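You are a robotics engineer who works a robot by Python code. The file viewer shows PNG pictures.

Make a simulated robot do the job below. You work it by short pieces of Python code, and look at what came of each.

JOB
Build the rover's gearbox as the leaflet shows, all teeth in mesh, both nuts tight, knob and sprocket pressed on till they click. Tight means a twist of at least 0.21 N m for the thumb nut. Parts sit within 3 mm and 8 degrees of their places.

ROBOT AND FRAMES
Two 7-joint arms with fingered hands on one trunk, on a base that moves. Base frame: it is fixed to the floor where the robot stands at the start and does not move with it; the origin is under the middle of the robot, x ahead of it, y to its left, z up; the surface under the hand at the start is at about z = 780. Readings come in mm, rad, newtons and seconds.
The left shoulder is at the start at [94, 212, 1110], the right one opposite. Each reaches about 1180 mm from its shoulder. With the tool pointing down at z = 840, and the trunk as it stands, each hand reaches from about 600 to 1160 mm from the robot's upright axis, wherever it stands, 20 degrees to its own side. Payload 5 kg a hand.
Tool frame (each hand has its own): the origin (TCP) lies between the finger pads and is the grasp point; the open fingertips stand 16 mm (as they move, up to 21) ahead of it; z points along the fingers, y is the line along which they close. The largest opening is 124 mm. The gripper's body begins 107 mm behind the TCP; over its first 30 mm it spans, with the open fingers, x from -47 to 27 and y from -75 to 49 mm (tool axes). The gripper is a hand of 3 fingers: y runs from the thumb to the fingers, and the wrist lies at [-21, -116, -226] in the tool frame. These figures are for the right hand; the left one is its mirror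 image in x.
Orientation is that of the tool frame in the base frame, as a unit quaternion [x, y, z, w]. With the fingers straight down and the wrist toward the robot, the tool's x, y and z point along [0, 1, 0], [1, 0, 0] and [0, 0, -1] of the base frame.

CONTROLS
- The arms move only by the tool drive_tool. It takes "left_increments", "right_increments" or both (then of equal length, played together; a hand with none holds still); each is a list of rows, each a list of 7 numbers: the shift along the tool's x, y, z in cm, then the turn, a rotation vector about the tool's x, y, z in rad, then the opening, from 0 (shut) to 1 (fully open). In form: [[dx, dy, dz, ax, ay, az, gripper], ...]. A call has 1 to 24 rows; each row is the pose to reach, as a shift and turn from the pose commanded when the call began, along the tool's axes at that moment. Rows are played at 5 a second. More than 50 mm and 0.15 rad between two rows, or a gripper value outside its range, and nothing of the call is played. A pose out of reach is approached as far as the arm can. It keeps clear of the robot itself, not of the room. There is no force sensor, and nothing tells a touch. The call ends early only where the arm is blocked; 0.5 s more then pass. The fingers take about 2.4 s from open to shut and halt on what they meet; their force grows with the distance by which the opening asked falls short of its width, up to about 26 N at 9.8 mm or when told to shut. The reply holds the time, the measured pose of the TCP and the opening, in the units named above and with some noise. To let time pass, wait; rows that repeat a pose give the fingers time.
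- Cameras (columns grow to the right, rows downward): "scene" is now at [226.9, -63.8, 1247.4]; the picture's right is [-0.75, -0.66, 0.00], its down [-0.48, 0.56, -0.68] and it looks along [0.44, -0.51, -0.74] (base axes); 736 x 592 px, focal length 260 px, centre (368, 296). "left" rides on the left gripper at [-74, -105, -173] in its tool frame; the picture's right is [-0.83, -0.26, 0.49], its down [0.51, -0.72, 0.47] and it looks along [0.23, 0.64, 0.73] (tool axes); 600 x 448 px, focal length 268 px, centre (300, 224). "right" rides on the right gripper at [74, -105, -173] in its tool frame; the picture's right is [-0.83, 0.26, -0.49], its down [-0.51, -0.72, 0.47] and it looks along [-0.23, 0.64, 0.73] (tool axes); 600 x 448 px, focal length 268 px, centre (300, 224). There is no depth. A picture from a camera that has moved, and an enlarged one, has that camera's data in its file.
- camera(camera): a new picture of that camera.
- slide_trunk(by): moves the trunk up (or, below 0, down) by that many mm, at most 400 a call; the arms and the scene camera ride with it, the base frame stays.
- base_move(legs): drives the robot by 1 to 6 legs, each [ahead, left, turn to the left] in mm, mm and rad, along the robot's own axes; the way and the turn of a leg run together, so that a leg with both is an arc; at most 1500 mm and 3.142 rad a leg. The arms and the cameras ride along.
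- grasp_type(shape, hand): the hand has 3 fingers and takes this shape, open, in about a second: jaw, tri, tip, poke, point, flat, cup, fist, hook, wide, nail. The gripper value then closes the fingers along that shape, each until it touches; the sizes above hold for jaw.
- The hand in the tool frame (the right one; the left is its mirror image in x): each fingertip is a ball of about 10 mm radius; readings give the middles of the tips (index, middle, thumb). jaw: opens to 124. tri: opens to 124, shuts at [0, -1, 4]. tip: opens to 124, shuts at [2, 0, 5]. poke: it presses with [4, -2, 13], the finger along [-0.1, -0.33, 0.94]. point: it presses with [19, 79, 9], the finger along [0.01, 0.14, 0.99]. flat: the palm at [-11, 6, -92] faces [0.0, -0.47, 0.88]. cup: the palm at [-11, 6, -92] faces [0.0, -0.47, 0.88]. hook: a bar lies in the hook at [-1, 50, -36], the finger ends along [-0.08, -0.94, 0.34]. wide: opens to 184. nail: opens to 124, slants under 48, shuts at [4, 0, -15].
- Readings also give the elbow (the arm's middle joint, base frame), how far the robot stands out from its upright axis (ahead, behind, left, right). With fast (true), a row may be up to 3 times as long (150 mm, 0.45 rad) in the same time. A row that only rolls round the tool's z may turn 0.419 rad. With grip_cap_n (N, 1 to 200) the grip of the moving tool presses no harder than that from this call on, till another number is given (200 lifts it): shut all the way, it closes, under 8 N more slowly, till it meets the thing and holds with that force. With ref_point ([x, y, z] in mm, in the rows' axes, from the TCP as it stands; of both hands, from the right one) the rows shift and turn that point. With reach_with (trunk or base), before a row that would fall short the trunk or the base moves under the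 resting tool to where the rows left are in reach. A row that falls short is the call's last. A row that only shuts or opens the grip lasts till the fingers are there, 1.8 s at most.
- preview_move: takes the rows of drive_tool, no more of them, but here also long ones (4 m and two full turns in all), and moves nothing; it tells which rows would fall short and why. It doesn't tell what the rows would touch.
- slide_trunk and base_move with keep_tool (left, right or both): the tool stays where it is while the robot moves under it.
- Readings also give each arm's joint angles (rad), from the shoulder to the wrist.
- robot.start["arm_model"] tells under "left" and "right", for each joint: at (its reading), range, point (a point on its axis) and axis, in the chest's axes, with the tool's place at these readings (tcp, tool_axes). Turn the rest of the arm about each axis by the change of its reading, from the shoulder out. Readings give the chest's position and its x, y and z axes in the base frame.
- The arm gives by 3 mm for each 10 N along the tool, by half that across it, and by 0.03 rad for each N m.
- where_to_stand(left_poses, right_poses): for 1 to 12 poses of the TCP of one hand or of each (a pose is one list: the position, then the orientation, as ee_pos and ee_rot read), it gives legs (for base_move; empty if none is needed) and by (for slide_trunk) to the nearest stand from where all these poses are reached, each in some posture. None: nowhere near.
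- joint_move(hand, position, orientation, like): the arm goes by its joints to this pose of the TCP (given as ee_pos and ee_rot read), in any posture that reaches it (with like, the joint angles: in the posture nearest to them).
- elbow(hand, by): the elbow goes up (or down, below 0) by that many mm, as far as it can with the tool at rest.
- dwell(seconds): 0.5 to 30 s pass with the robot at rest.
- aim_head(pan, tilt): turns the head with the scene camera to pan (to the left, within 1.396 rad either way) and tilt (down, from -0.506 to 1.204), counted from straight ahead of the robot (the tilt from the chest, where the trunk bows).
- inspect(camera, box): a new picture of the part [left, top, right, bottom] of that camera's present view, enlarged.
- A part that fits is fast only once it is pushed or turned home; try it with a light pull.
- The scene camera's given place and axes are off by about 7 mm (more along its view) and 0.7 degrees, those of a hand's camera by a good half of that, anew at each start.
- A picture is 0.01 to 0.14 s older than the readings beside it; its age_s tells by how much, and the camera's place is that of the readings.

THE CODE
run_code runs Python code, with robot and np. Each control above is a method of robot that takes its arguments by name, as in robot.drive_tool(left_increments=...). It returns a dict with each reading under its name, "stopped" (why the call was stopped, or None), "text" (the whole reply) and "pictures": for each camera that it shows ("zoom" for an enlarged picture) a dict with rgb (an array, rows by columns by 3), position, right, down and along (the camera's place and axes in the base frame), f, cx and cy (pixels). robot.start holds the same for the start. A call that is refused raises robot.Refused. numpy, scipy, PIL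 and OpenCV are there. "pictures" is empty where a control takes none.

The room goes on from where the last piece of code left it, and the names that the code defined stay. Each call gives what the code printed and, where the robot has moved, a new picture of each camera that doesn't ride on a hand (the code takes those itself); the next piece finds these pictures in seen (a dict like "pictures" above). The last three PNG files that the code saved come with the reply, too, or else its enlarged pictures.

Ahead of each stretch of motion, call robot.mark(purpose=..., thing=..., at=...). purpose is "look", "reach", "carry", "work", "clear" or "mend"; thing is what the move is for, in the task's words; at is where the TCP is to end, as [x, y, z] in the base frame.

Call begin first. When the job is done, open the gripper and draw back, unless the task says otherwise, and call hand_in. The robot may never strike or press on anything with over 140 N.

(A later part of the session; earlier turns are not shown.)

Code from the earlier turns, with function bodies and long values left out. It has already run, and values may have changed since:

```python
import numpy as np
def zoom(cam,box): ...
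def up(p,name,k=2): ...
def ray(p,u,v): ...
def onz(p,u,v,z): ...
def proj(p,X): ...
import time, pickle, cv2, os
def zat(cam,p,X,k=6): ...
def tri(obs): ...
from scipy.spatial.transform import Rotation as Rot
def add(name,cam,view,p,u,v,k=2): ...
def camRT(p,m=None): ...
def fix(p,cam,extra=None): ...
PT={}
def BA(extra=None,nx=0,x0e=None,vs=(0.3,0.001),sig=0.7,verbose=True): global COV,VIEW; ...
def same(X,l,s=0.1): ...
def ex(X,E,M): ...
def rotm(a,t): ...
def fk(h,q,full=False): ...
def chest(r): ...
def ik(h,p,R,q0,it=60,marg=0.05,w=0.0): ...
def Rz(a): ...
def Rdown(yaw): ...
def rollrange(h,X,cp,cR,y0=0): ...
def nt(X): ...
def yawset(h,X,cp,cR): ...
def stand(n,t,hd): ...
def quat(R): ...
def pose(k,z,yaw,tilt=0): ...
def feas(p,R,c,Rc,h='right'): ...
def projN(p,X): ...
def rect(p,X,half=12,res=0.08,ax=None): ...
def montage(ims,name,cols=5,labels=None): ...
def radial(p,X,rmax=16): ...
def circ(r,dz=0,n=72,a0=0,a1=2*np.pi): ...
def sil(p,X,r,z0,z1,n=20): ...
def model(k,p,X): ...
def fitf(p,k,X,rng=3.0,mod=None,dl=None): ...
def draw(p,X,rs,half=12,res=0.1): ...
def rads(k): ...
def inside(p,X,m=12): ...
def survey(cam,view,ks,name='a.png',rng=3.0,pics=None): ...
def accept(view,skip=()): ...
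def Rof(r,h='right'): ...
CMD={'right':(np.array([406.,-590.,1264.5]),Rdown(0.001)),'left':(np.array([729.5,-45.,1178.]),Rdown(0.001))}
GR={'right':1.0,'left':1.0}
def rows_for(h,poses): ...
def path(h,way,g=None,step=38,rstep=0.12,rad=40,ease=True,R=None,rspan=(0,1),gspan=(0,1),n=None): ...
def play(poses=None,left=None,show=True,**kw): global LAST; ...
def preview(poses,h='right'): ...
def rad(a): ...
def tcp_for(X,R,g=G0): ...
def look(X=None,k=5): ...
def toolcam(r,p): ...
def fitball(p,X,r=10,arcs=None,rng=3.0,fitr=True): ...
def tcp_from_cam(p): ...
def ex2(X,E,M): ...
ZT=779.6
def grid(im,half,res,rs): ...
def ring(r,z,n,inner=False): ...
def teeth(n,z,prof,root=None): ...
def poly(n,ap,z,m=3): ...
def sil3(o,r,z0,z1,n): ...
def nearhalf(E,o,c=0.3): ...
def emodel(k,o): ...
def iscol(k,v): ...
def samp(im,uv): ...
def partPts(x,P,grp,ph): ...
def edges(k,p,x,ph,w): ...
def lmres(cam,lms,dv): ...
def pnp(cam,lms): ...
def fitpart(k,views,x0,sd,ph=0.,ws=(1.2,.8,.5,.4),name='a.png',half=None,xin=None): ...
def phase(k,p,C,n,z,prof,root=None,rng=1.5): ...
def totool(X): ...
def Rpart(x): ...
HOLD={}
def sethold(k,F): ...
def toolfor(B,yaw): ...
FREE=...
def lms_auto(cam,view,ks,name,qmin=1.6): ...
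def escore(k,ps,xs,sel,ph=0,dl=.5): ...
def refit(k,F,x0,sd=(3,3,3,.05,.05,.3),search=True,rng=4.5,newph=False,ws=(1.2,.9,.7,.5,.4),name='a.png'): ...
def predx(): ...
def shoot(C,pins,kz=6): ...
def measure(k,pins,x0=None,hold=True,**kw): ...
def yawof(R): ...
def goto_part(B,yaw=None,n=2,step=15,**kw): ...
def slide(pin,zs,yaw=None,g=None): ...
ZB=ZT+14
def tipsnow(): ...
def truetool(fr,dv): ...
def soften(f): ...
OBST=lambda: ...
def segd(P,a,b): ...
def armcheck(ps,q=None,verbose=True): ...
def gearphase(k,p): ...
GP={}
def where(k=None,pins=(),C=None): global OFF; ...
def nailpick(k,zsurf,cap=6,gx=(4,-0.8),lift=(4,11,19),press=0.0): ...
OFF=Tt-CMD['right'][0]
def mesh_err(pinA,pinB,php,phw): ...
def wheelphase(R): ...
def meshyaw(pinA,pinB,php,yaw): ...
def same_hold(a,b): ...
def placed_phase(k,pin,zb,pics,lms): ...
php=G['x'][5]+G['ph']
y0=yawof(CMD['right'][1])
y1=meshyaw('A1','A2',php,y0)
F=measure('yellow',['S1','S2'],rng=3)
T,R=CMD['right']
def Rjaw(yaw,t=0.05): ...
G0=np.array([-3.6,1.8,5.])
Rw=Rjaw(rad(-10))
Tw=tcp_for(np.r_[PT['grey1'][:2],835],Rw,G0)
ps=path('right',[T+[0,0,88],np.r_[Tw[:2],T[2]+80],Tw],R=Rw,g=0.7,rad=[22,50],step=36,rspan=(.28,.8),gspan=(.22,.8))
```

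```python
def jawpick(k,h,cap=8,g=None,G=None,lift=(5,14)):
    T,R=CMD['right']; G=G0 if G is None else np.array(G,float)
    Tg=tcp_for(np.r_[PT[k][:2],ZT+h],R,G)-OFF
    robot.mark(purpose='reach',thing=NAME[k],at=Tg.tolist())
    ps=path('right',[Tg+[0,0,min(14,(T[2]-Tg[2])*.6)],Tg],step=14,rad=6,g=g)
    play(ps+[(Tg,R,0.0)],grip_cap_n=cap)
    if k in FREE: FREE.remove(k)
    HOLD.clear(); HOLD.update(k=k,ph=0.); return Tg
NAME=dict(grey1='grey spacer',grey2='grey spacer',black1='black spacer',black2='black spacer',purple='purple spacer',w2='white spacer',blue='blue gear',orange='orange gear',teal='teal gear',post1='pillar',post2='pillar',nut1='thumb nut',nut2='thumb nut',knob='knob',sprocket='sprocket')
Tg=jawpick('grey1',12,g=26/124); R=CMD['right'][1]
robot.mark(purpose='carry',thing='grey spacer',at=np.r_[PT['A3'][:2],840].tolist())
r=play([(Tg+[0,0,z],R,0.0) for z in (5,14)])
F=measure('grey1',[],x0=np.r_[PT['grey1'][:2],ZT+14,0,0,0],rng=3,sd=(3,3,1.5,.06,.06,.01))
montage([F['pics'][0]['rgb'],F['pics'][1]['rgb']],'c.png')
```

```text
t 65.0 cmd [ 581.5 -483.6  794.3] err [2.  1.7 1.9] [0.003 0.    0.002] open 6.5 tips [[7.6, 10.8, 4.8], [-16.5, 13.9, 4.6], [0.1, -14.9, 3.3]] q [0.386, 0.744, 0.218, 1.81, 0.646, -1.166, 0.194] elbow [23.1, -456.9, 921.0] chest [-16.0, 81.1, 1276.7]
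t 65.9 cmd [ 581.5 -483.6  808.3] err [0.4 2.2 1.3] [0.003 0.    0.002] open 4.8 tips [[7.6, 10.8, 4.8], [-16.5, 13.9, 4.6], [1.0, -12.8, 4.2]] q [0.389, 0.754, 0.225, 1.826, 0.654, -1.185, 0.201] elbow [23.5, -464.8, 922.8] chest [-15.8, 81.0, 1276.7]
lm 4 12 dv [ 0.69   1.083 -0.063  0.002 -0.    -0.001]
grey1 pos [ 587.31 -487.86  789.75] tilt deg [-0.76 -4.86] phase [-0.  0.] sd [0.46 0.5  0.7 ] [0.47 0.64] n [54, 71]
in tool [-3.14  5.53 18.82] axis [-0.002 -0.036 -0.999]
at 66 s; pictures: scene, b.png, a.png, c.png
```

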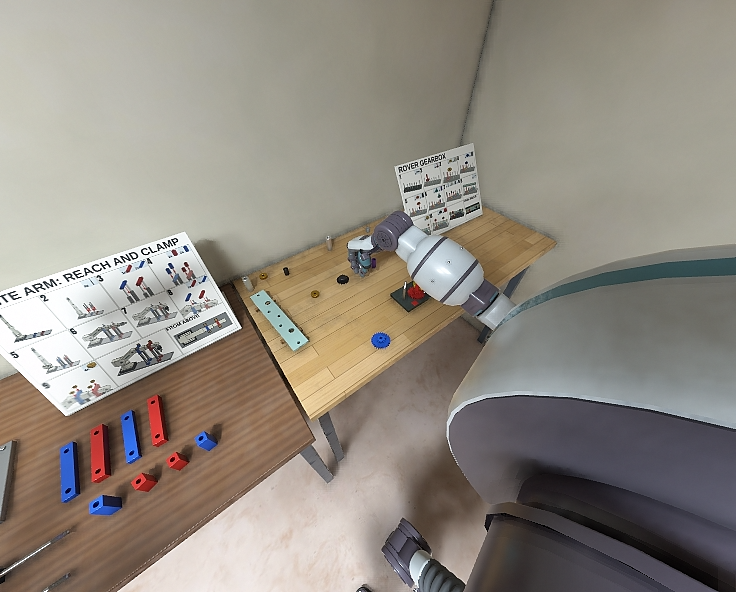

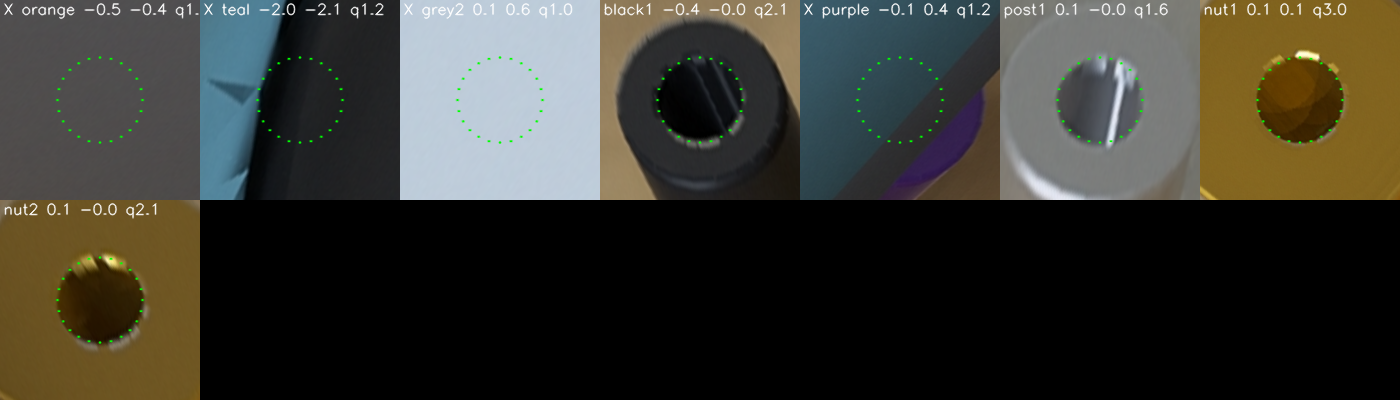

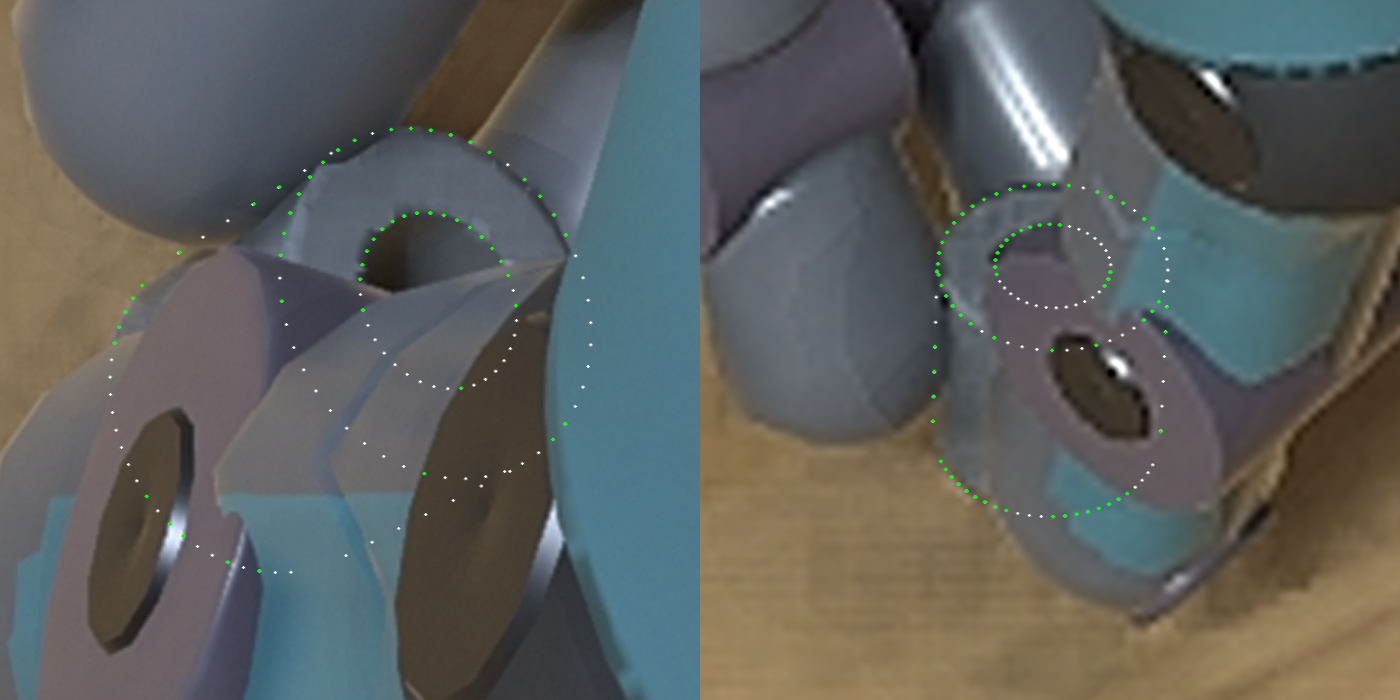

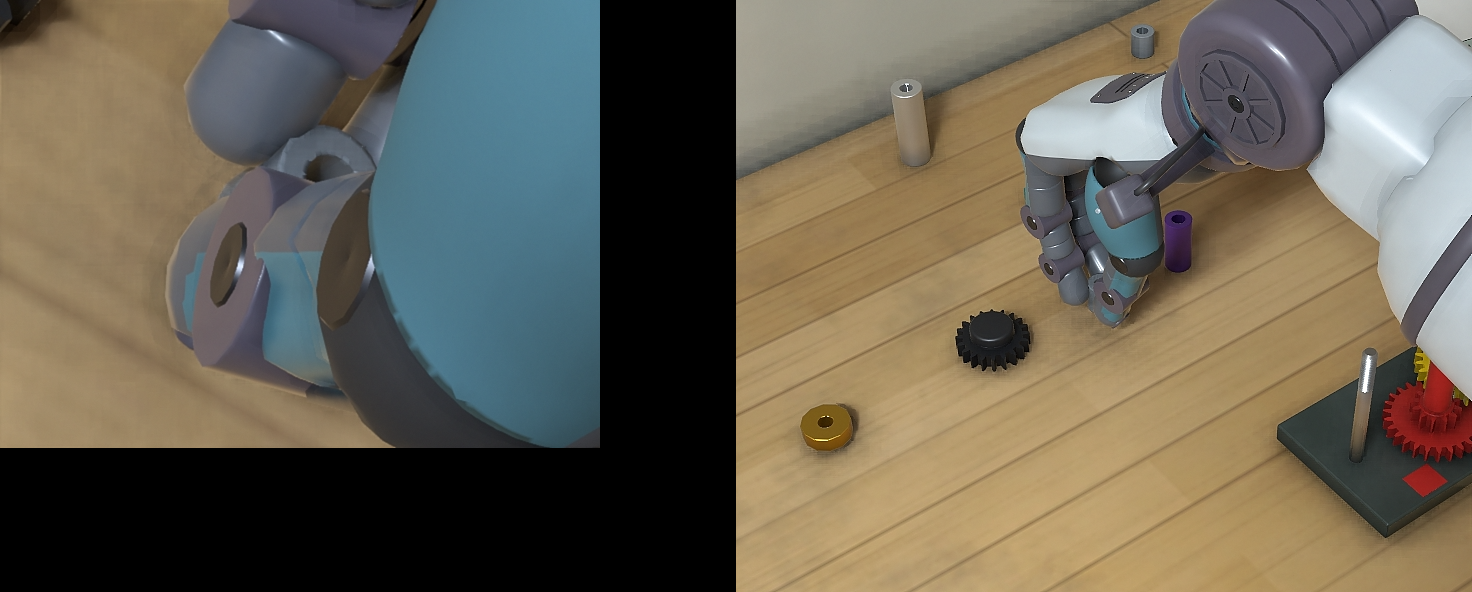

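```python
def nominal(k,p,t=0.03):
    HOLD.clear(); HOLD.update(k=k,ph=0.,p=np.array(p,float),R=Rot.from_rotvec([t,0,0]).as_matrix()@np.diag([1.,-1,-1])); print(HOLD['R'][:,2])
def carry(pin,yaw,hover=5,clear=36,step=36,zmin=None,**kw):
    T,R=CMD['right']; T2,R2=toolfor(PT[pin]+[0,0,hover],yaw)
    zc=T2[2]+clear
    ps=path('right',[np.r_[T[:2],zc],np.r_[T2[:2],zc],T2],R=R2,rad=[kw.pop('r0',55),25],step=step,rspan=kw.pop('rspan',(.2,.85))); armcheck(ps)
    robot.mark(purpose='carry',thing=NAME.get(HOLD['k'],HOLD['k']),at=T2.tolist())
    return play(ps)
nominal('grey1',[-2.6,3.2,16],0.02)
r=carry('A3',rad(5),hover=6,clear=32)
F=measure('grey1',['S1','S2'],rng=3,sd=(3,3,1.5,.06,.06,.01)); print(F['x'][:3]-PT['A3'])
montage([F['pics'][0]['rgb'],F['pics'][1]['rgb']],'c.png')
```

```text
[ 0.          0.01999867 -0.99980001]
arm clearance (82, 12) end elbow [-143. -467.  958.] q [-0.08  0.72  0.89  1.95  1.18 -1.34 -0.4 ]
t 68.9 cmd [ 361.  -597.7  880.6] err [1.9 0.3 1.4] [ 0.004 -0.004 -0.001] open 5.5 tips [[9.2, 9.3, 4.3], [-16.5, 13.9, 4.6], [-0.1, -14.0, 3.0]] q [-0.061, 0.71, 0.892, 1.95, 1.178, -1.351, -0.398] elbow [-138.9, -463.6, 952.4] chest [-15.7, 80.9, 1276.5]
lm 9 17 dv [ 0.23   0.211  0.005  0.001 -0.001 -0.001]
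grey1 pos [ 365.59 -599.99  862.84] tilt deg [ 1.91 -0.94] phase [95.  0.] sd [0.24 0.18 0.23] [0.36 0.66] n [49, 105]
in tool [-2.67  4.05 17.88] axis [-0.032  0.001 -0.999]
[0.89178679 0.00564913 4.13698591]
at 69 s; pictures: scene, b.png, a.png, c.png
```

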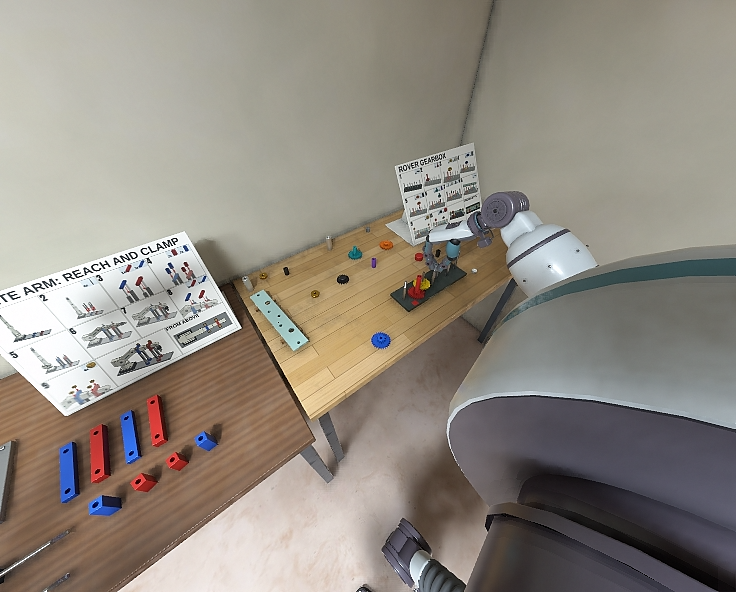

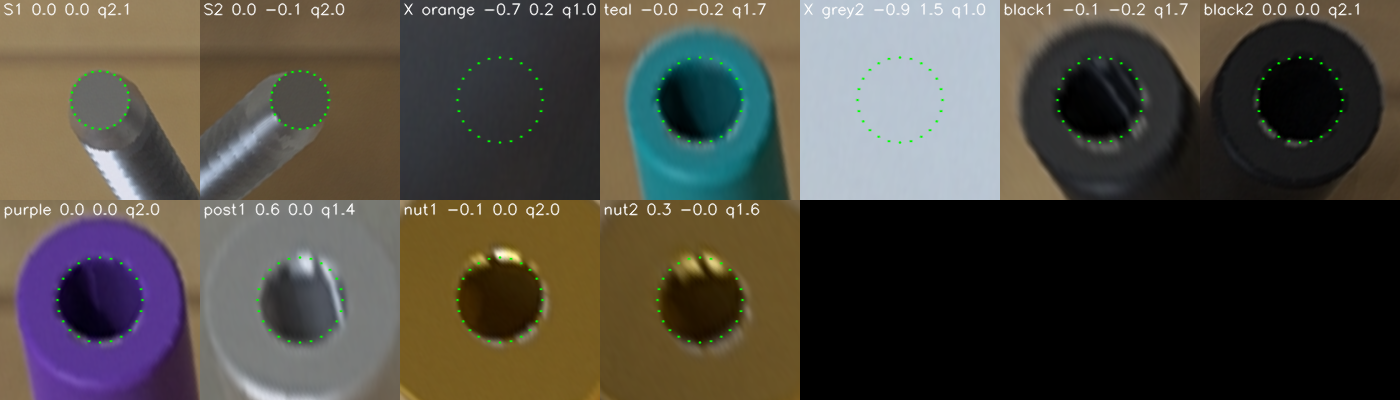

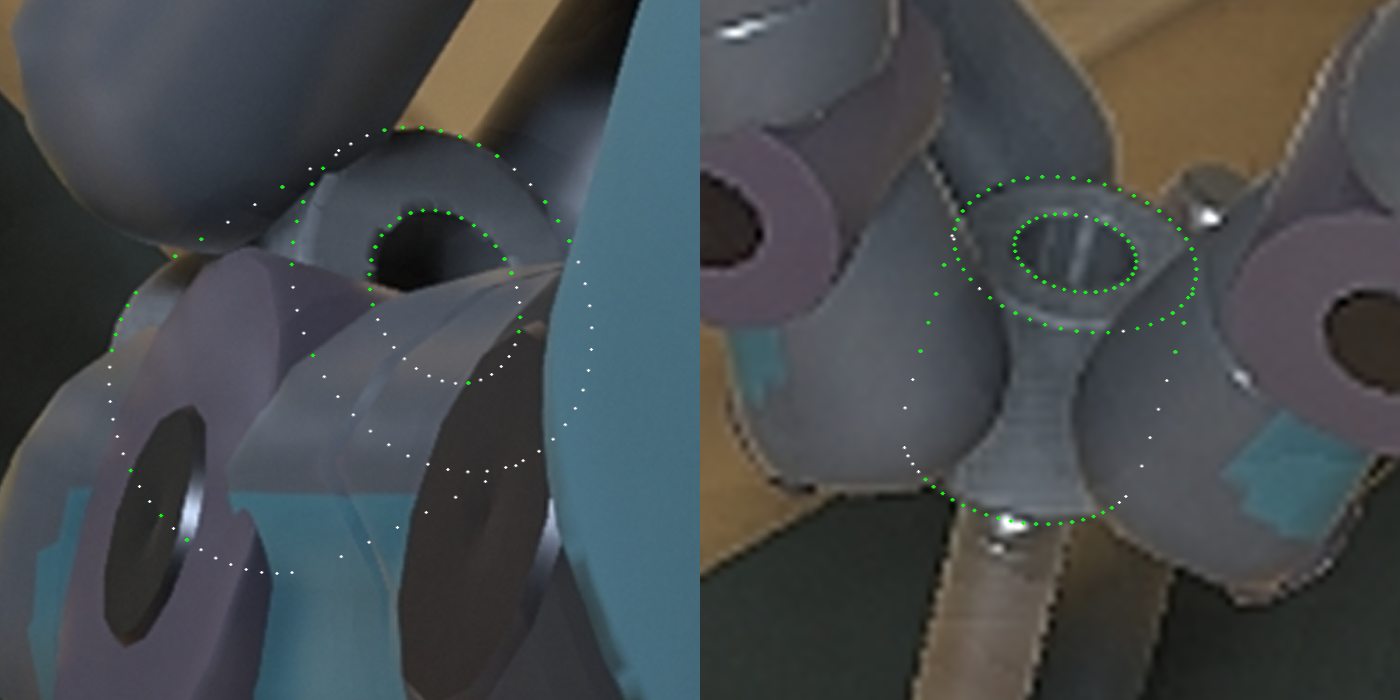

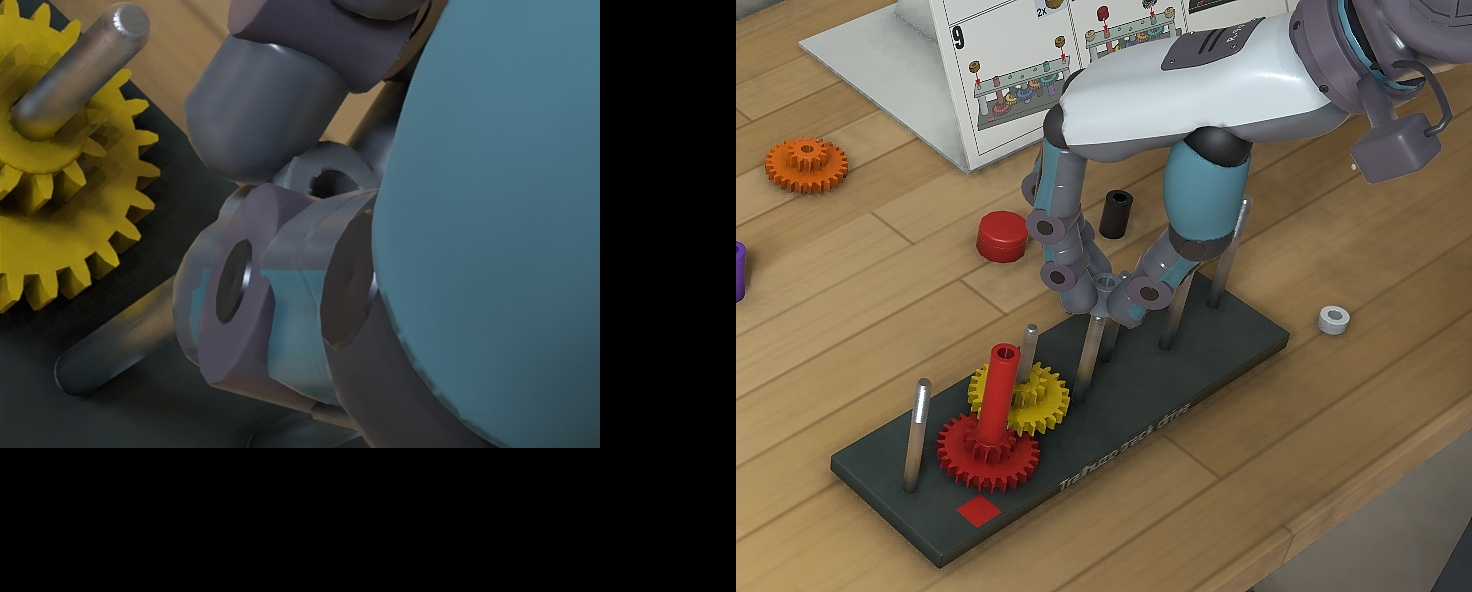

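```python
soften(0.25)
z0=PT['A3'][2]
r=play(slide('A3',z0+np.array([2,-0.5,-3.5,-8,-15,-22])))
def peek(C,k=5):
    a=zat('right',fix(robot.camera(camera='right')['pictures']['right'],'right'),C,k); b=zat('scene',fix(robot.camera(camera='scene')['pictures']['scene'],'scene'),C)
    h,w=b['rgb'].shape[:2]; c=cv2.resize(b['rgb'][h//2-150:h//2+150,w//2-180:w//2+180],None,fx=2,fy=2,interpolation=cv2.INTER_CUBIC)
    montage([cv2.resize(a['rgb'],(804,600),interpolation=cv2.INTER_CUBIC),c],'c.png')
peek(np.r_[PT['A3'][:2],848])
```

```text
t 70.5 cmd [ 360.4 -597.3  854.5] err [0.9 1.6 1. ] [ 0.001 -0.004 -0.001] open 6.1 tips [[8.1, 9.5, 4.3], [-14.7, 13.3, 4.6], [-0.1, -14.0, 3.0]] q [-0.07, 0.698, 0.852, 1.943, 1.133, -1.318, -0.41] elbow [-143.7, -458.4, 950.0] chest [-15.9, 81.0, 1276.5]
at 71 s; pictures: scene, c.png
```

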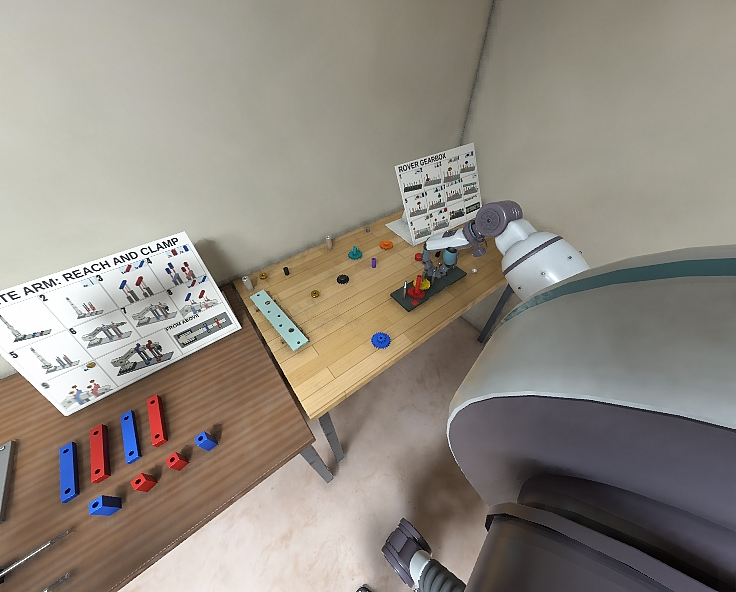

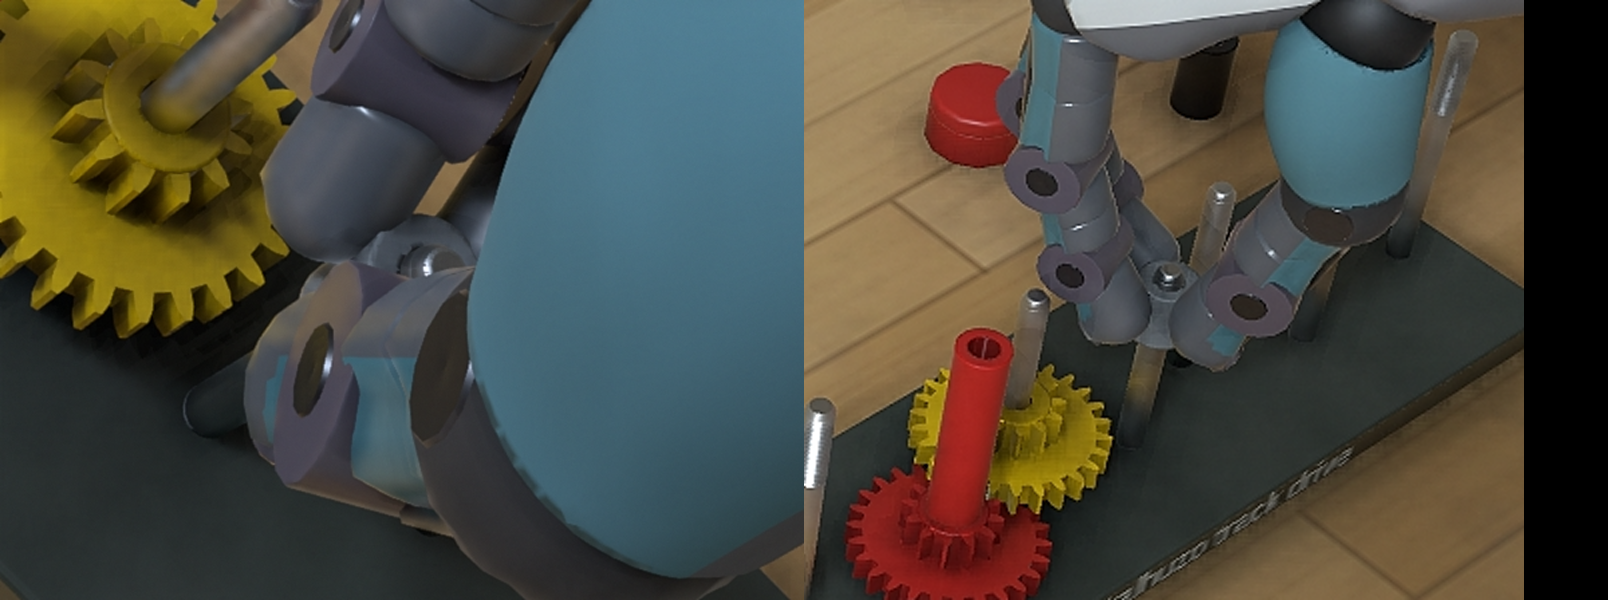

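```python
OFFM=np.array([0.3,1.6,2.0])
def leave(thing,g):
    T,R=CMD['right']; robot.mark(purpose='clear',thing=thing,at=(T+[0,0,50]).tolist()); return play([(T,R,g/124)],show=False)
def reach(k,yaw,h,g,zc=912,hover=28,t=0.02,R=None,G=None,step=40,rspan=(.2,.85),gspan=(.15,.6),r1=60,go=True):
    T,_=CMD['right']; Rw=Rjaw(yaw,t) if R is None else R; Tw=tcp_for(np.r_[PT[k][:2],ZT+h+hover],Rw,G0 if G is None else G)-OFFM
    ps=path('right',[np.r_[T[:2],zc],np.r_[Tw[:2],max(zc-12,Tw[2]+25)],Tw],R=Rw,g=g/124,rad=[18,r1],step=step,rspan=rspan,gspan=gspan)
    c=armcheck(ps+[(Tw-[0,0,hover],Rw,0)]); pv=robot.preview_move(right_increments=rows_for('right',ps[:23]+[(Tw-[0,0,hover],Rw,g/124)]))['text']
    if 'every row' not in pv or c<8 or not go: print(pv); return ps
    robot.mark(purpose='reach',thing=NAME[k],at=(Tw-[0,0,hover]).tolist()); play(ps); return None
leave('grey spacer',18)
bad=reach('blue',rad(26),17.9,31)
if bad is None: Tt,Rt=where('blue',['S1'])
```

```text
arm clearance (73, 0) end elbow [-172. -408.  918.] q [-0.11  0.58  0.47  2.31  0.98 -1.24 -0.36]
t 75.0 cmd [ 356.5 -318.2  828.5] err [2.5 1.4 0.6] [-0.001 -0.003  0.004] open 30.0 tips [[7.7, 25.1, 4.6], [-15.1, 26.0, 5.5], [-0.2, -25.8, 3.9]] q [-0.098, 0.609, 0.496, 2.346, 1.009, -1.29, -0.318] elbow [-163.5, -418.8, 922.0] chest [-16.7, 81.7, 1277.1]
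lm 8 true-cmd [2.55 1.04 1.58] [-0.0001 -0.0017  0.0035] part top in tool [-2.1 -0.6 32.4]
at 75 s; pictures: scene, b.png, a.png
```

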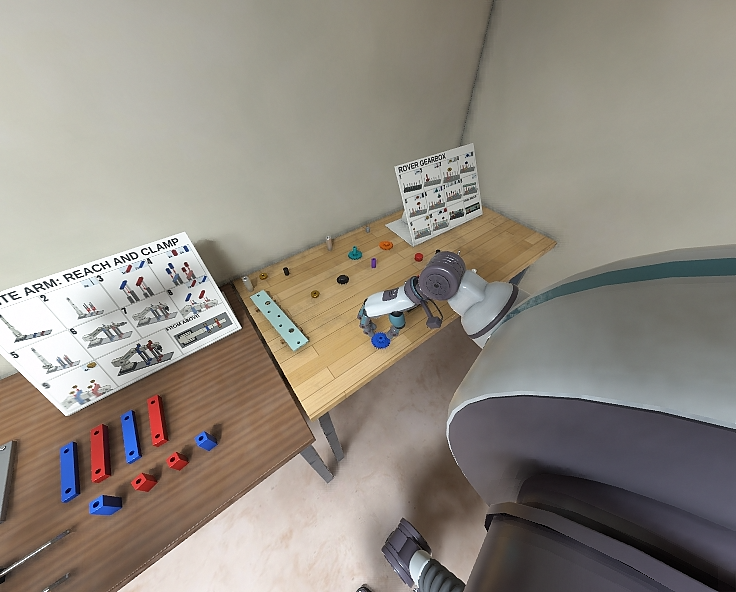

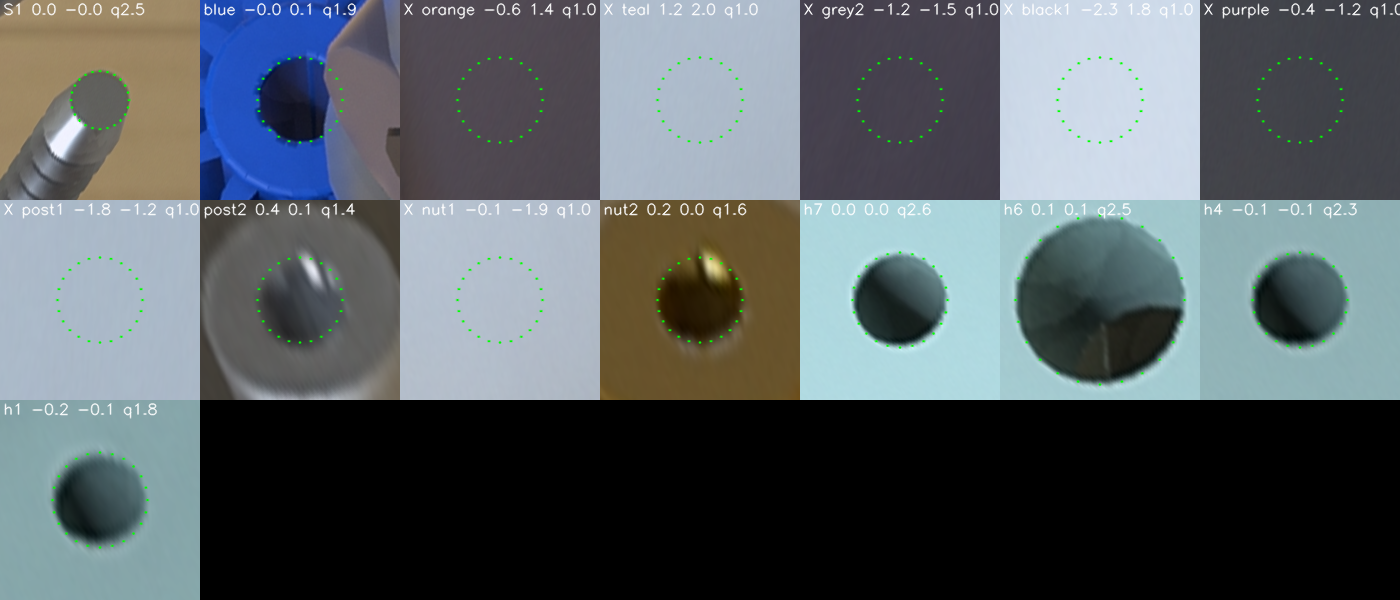

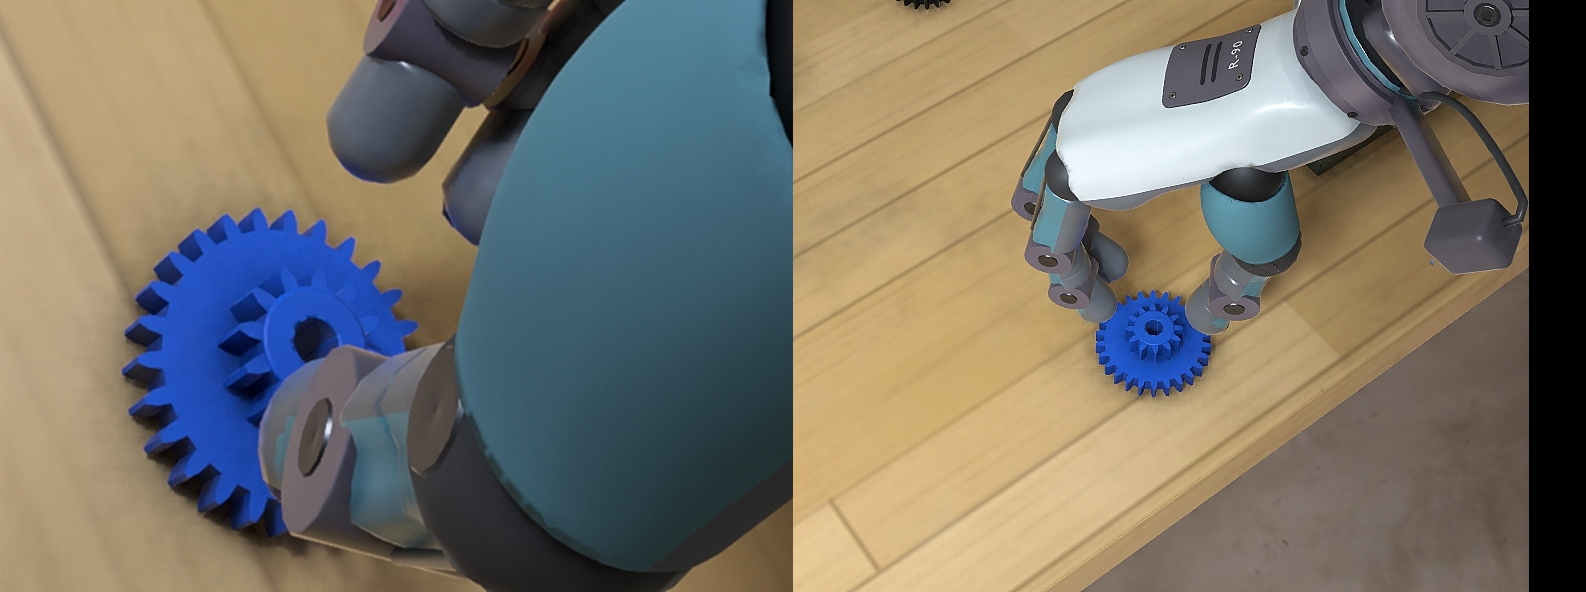

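```python
OFF=(OFF*2+OFFM)/3
Tg=jawpick('blue',18.2,g=28/124,cap=10); R=CMD['right'][1]
peek(Tg-[0,0,10])
robot.mark(purpose='carry',thing='blue gear',at=np.r_[PT['A3'][:2],835].tolist())
r=play([(Tg+[0,0,z],R,0.0) for z in (5,14)])
F=measure('blue',['S1'],x0=np.r_[PT['blue'][:2],ZT+13,0,0,GP['blue'][0]],rng=3)
```

```text
t 76.5 cmd [ 355.  -317.8  801. ] err [2.8 1.2 2.2] [ 0.001 -0.005  0.004] open 25.4 tips [[8.0, 22.2, 5.1], [-15.3, 19.3, 5.0], [-0.2, -25.2, 3.3]] q [-0.108, 0.579, 0.469, 2.316, 0.983, -1.251, -0.36] elbow [-171.3, -408.6, 914.4] chest [-16.5, 81.8, 1276.7]
t 77.4 cmd [ 355.  -317.8  815. ] err [1.3 0.6 2.1] [ 0.001 -0.005  0.004] open 18.4 tips [[8.6, 17.9, 3.7], [-15.1, 16.5, 4.5], [-0.2, -14.5, 2.7]] q [-0.108, 0.592, 0.487, 2.337, 0.995, -1.272, -0.337] elbow [-167.4, -414.2, 919.7] chest [-16.6, 81.6, 1276.6]
lm 7 16 dv [ 0.202  0.758  0.389  0.001 -0.001 -0.001]
blue pos [ 356.73 -317.82  792.34] tilt deg [-9.09  0.69] phase [0.6 8.6] sd [0.26 0.2  0.39] [0.49 0.36] n [75, 76]
in tool [-0.81  1.11 22.73] axis [ 0.137  0.1   -0.986]
at 78 s; pictures: scene, c.png, b.png, a.png
```

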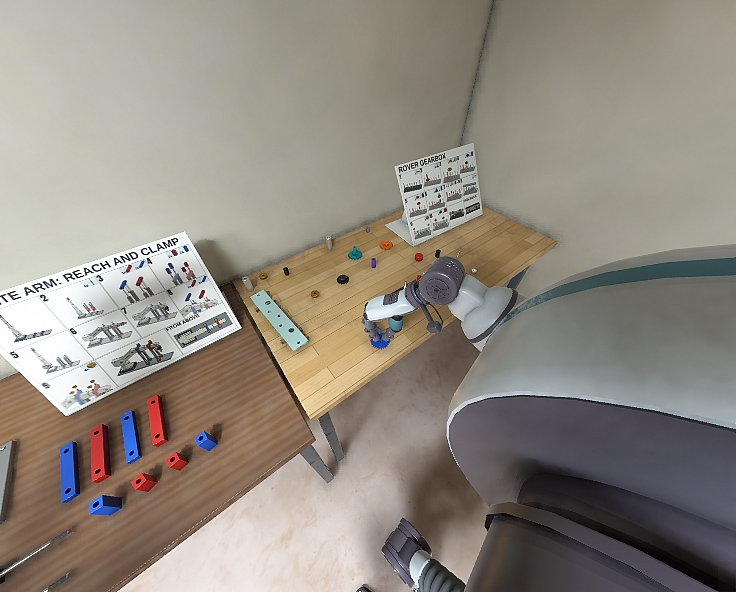

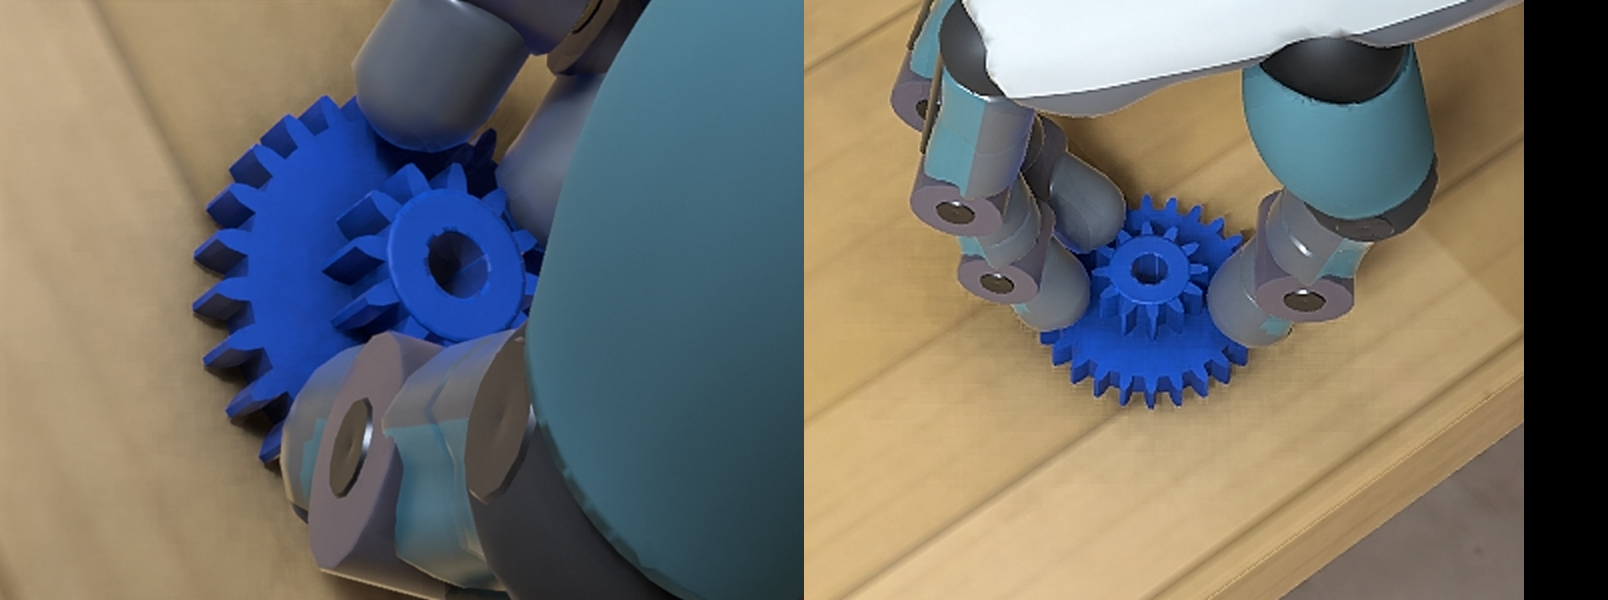

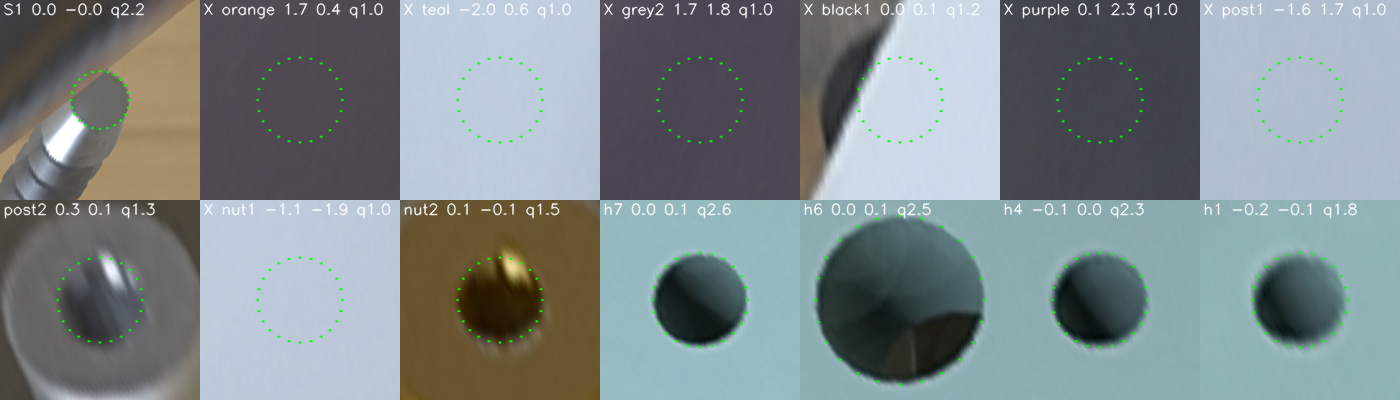

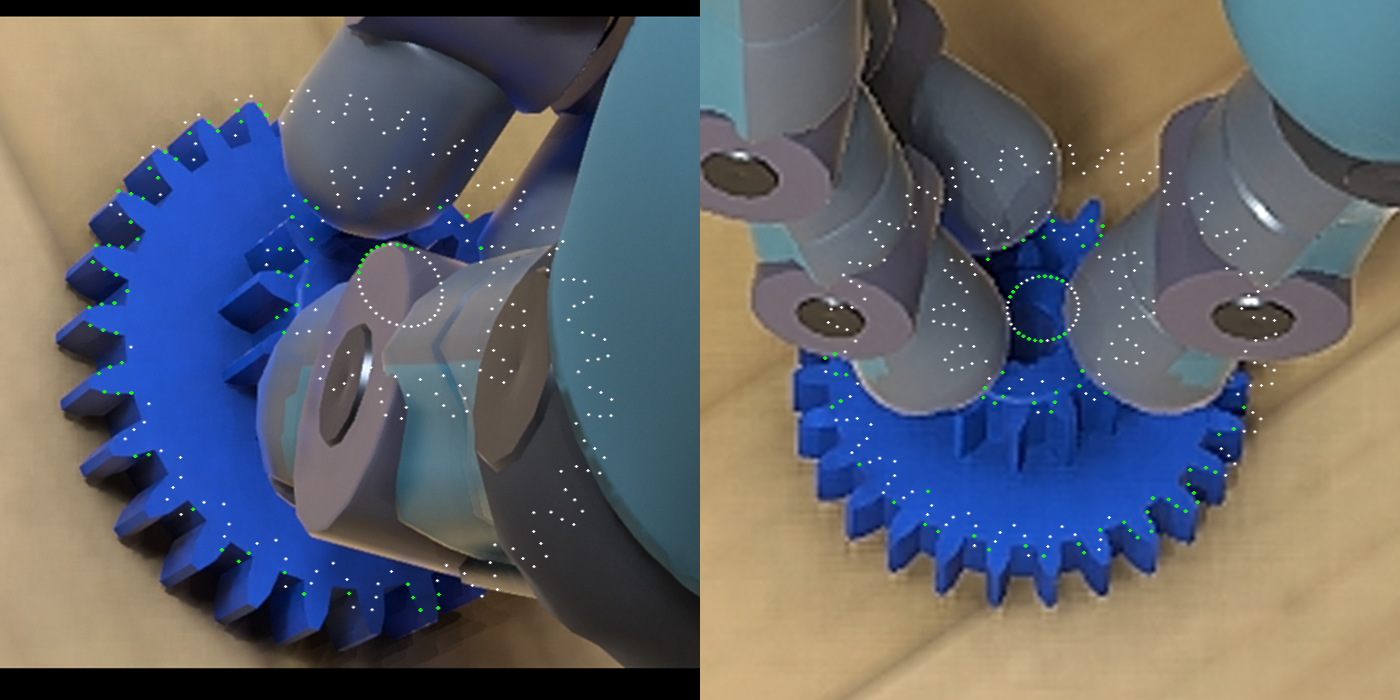

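```python
T,R=CMD['right']; print(((tipsnow()-T)@R).round(1))
G=refit('blue',F,np.r_[PT['blue'][:2],ZT,0,0,GP['blue'][0]],sd=(4,4,.5,.01,.01,.3),rng=4.5,newph=True); print(G['x'][:3]-PT['blue'])
Tt,Rt=truetool(G['pics'][2],G['dv'][0]); OFF=Tt-T; print(OFF,((G['x'][:3]-Tt)@Rt).round(1))
peek(T-[0,0,10])
```

```text
[[  8.9  13.2   4.3]
 [-14.   12.1   4.3]
 [  1.5 -10.4   2.8]]
blue pos [ 361.55 -317.31  779.76] tilt deg [-0.09  0.24] phase [-1.9  7.1] sd [0.17 0.15 0.25] [0.2  0.19] n [123, 150]
[  1.49666421   1.64047115 -17.89435375]
[1.12217407 1.3964213  3.00105726] [-3.2  3.6 38.4]
at 78 s; pictures: scene, a.png, c.png
```

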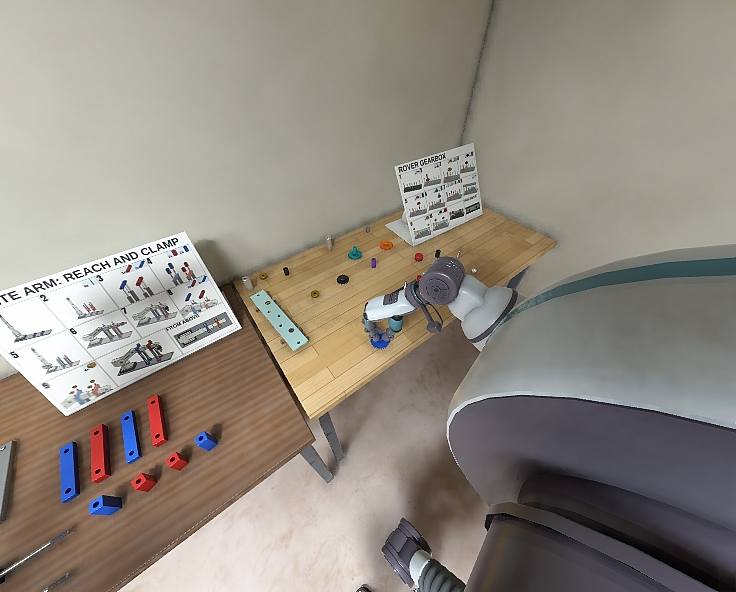

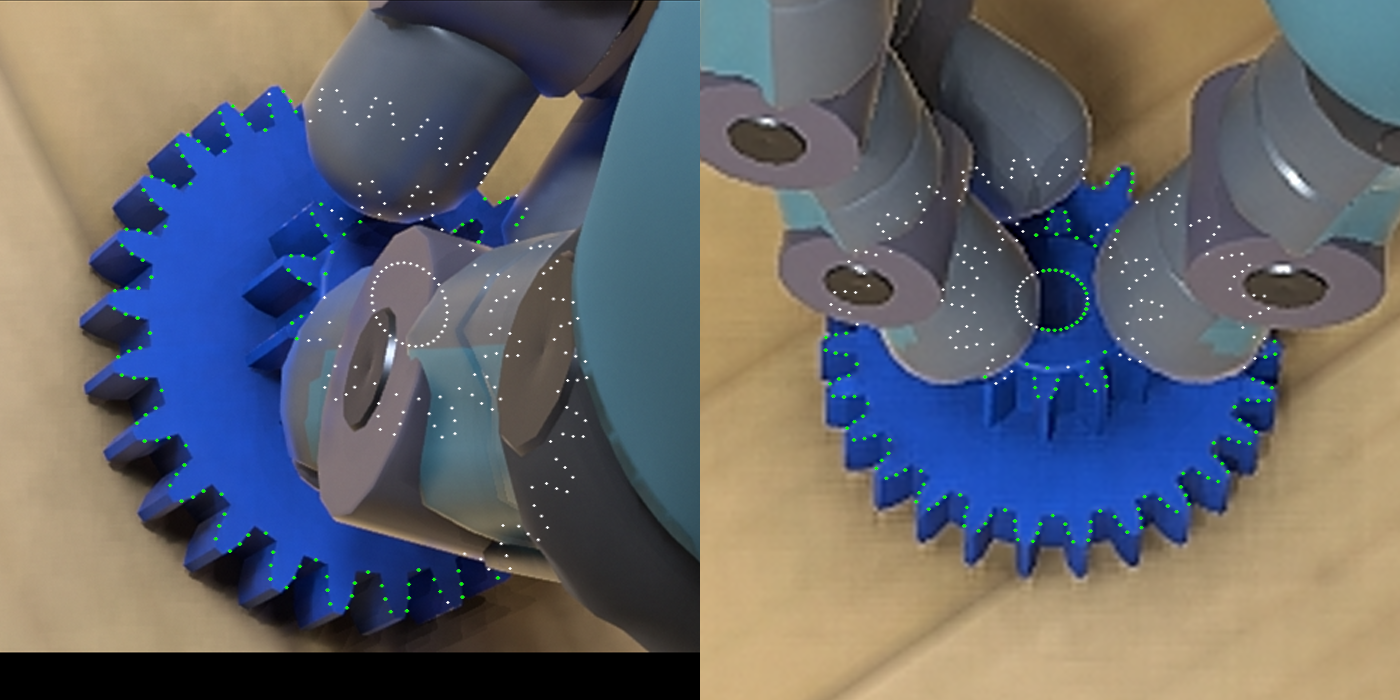

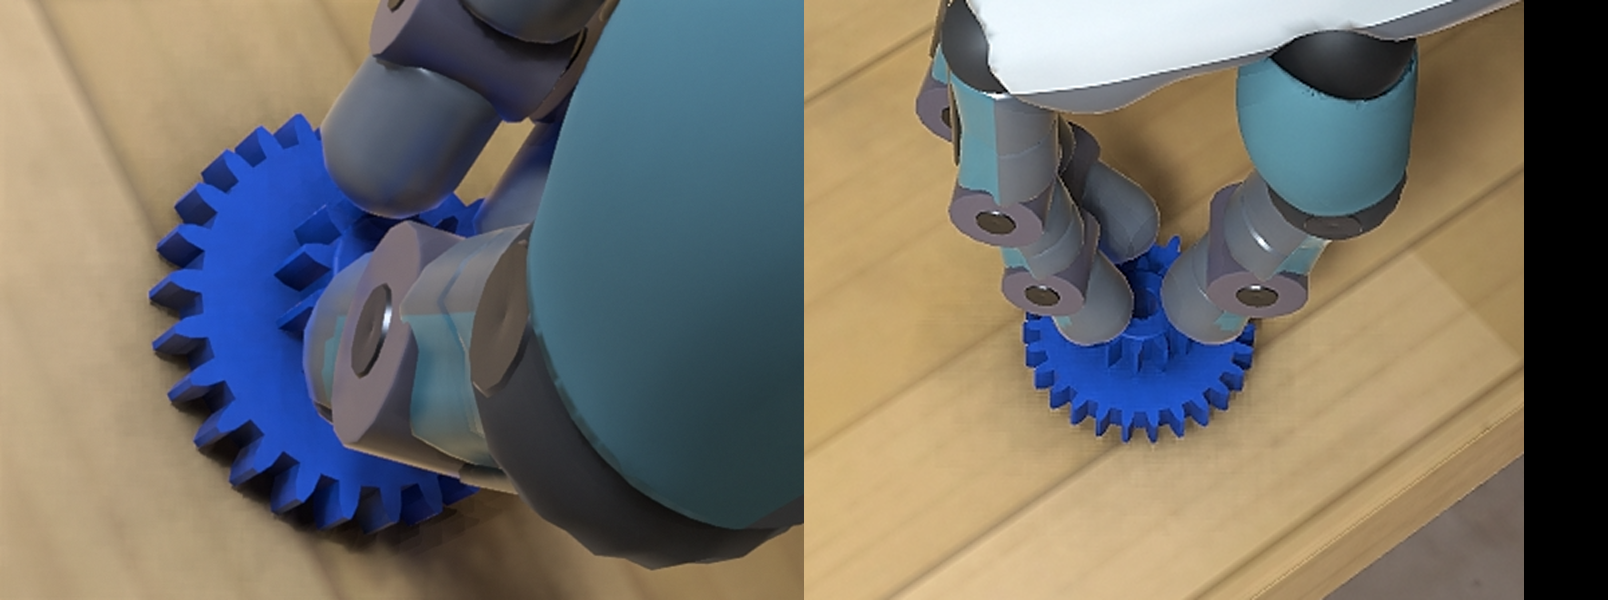

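```python
PT['blue0']=PT['blue'].copy(); XB=G['x'].copy()
T,R=CMD['right']; Tg=tcp_for(np.r_[XB[:2],ZT+18.0],R,[-3.6,1.5,5])-np.array([1.8,1.3,2.6])
robot.mark(purpose='mend',thing='blue gear',at=Tg.tolist())
T1=np.r_[Tg[:2],T[2]]
r=play([(T1,R,30/124),(T1,R,30/124+1e-3),(T1,R,30/124),(Tg+[0,0,9],R,30/124),(Tg+[0,0,3],R,30/124),(Tg,R,30/124),(Tg,R,0.0)]+[(Tg,R,0.0)]*3,grip_cap_n=10)
print(((tipsnow()-Tg)@R).round(1))
F=measure('blue',['S1'],x0=XB,rng=2.5,sd=(3,3,.5,.03,.03,.3))
Tt,Rt=truetool(F['pics'][2],F['dv'][0]); OFF=Tt-Tg; print(OFF,((F['x'][:3]-Tt)@Rt).round(1))
```

```text
t 80.4 cmd [ 356.7 -316.1  800. ] err [1.8 1.  3.5] [ 0.001 -0.004  0.003] open 18.4 tips [[7.7, 19.0, 5.1], [-15.3, 19.1, 5.4], [-1.4, -23.0, 4.0]] q [-0.11, 0.581, 0.466, 2.318, 0.979, -1.248, -0.353] elbow [-171.5, -410.3, 915.1] chest [-16.9, 81.8, 1276.7]
[[  9.1  20.2   3.4]
 [-14.6  20.9   3.4]
 [  0.2 -20.8   2.6]]
lm 8 16 dv [-0.422 -0.004  0.143  0.001 -0.002  0.   ]
blue pos [ 361.77 -316.8   779.46] tilt deg [-1.14  0.09] phase [1.4 7. ] sd [0.16 0.14 0.24] [0.17 0.19] n [160, 215]
in tool [-2.86  3.8  20.58] axis [ 0.017  0.03  -0.999]
[1.05851012 0.7120539  3.85886881] [-3.   2.3 24.4]
at 80 s; pictures: scene, b.png, a.png
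```

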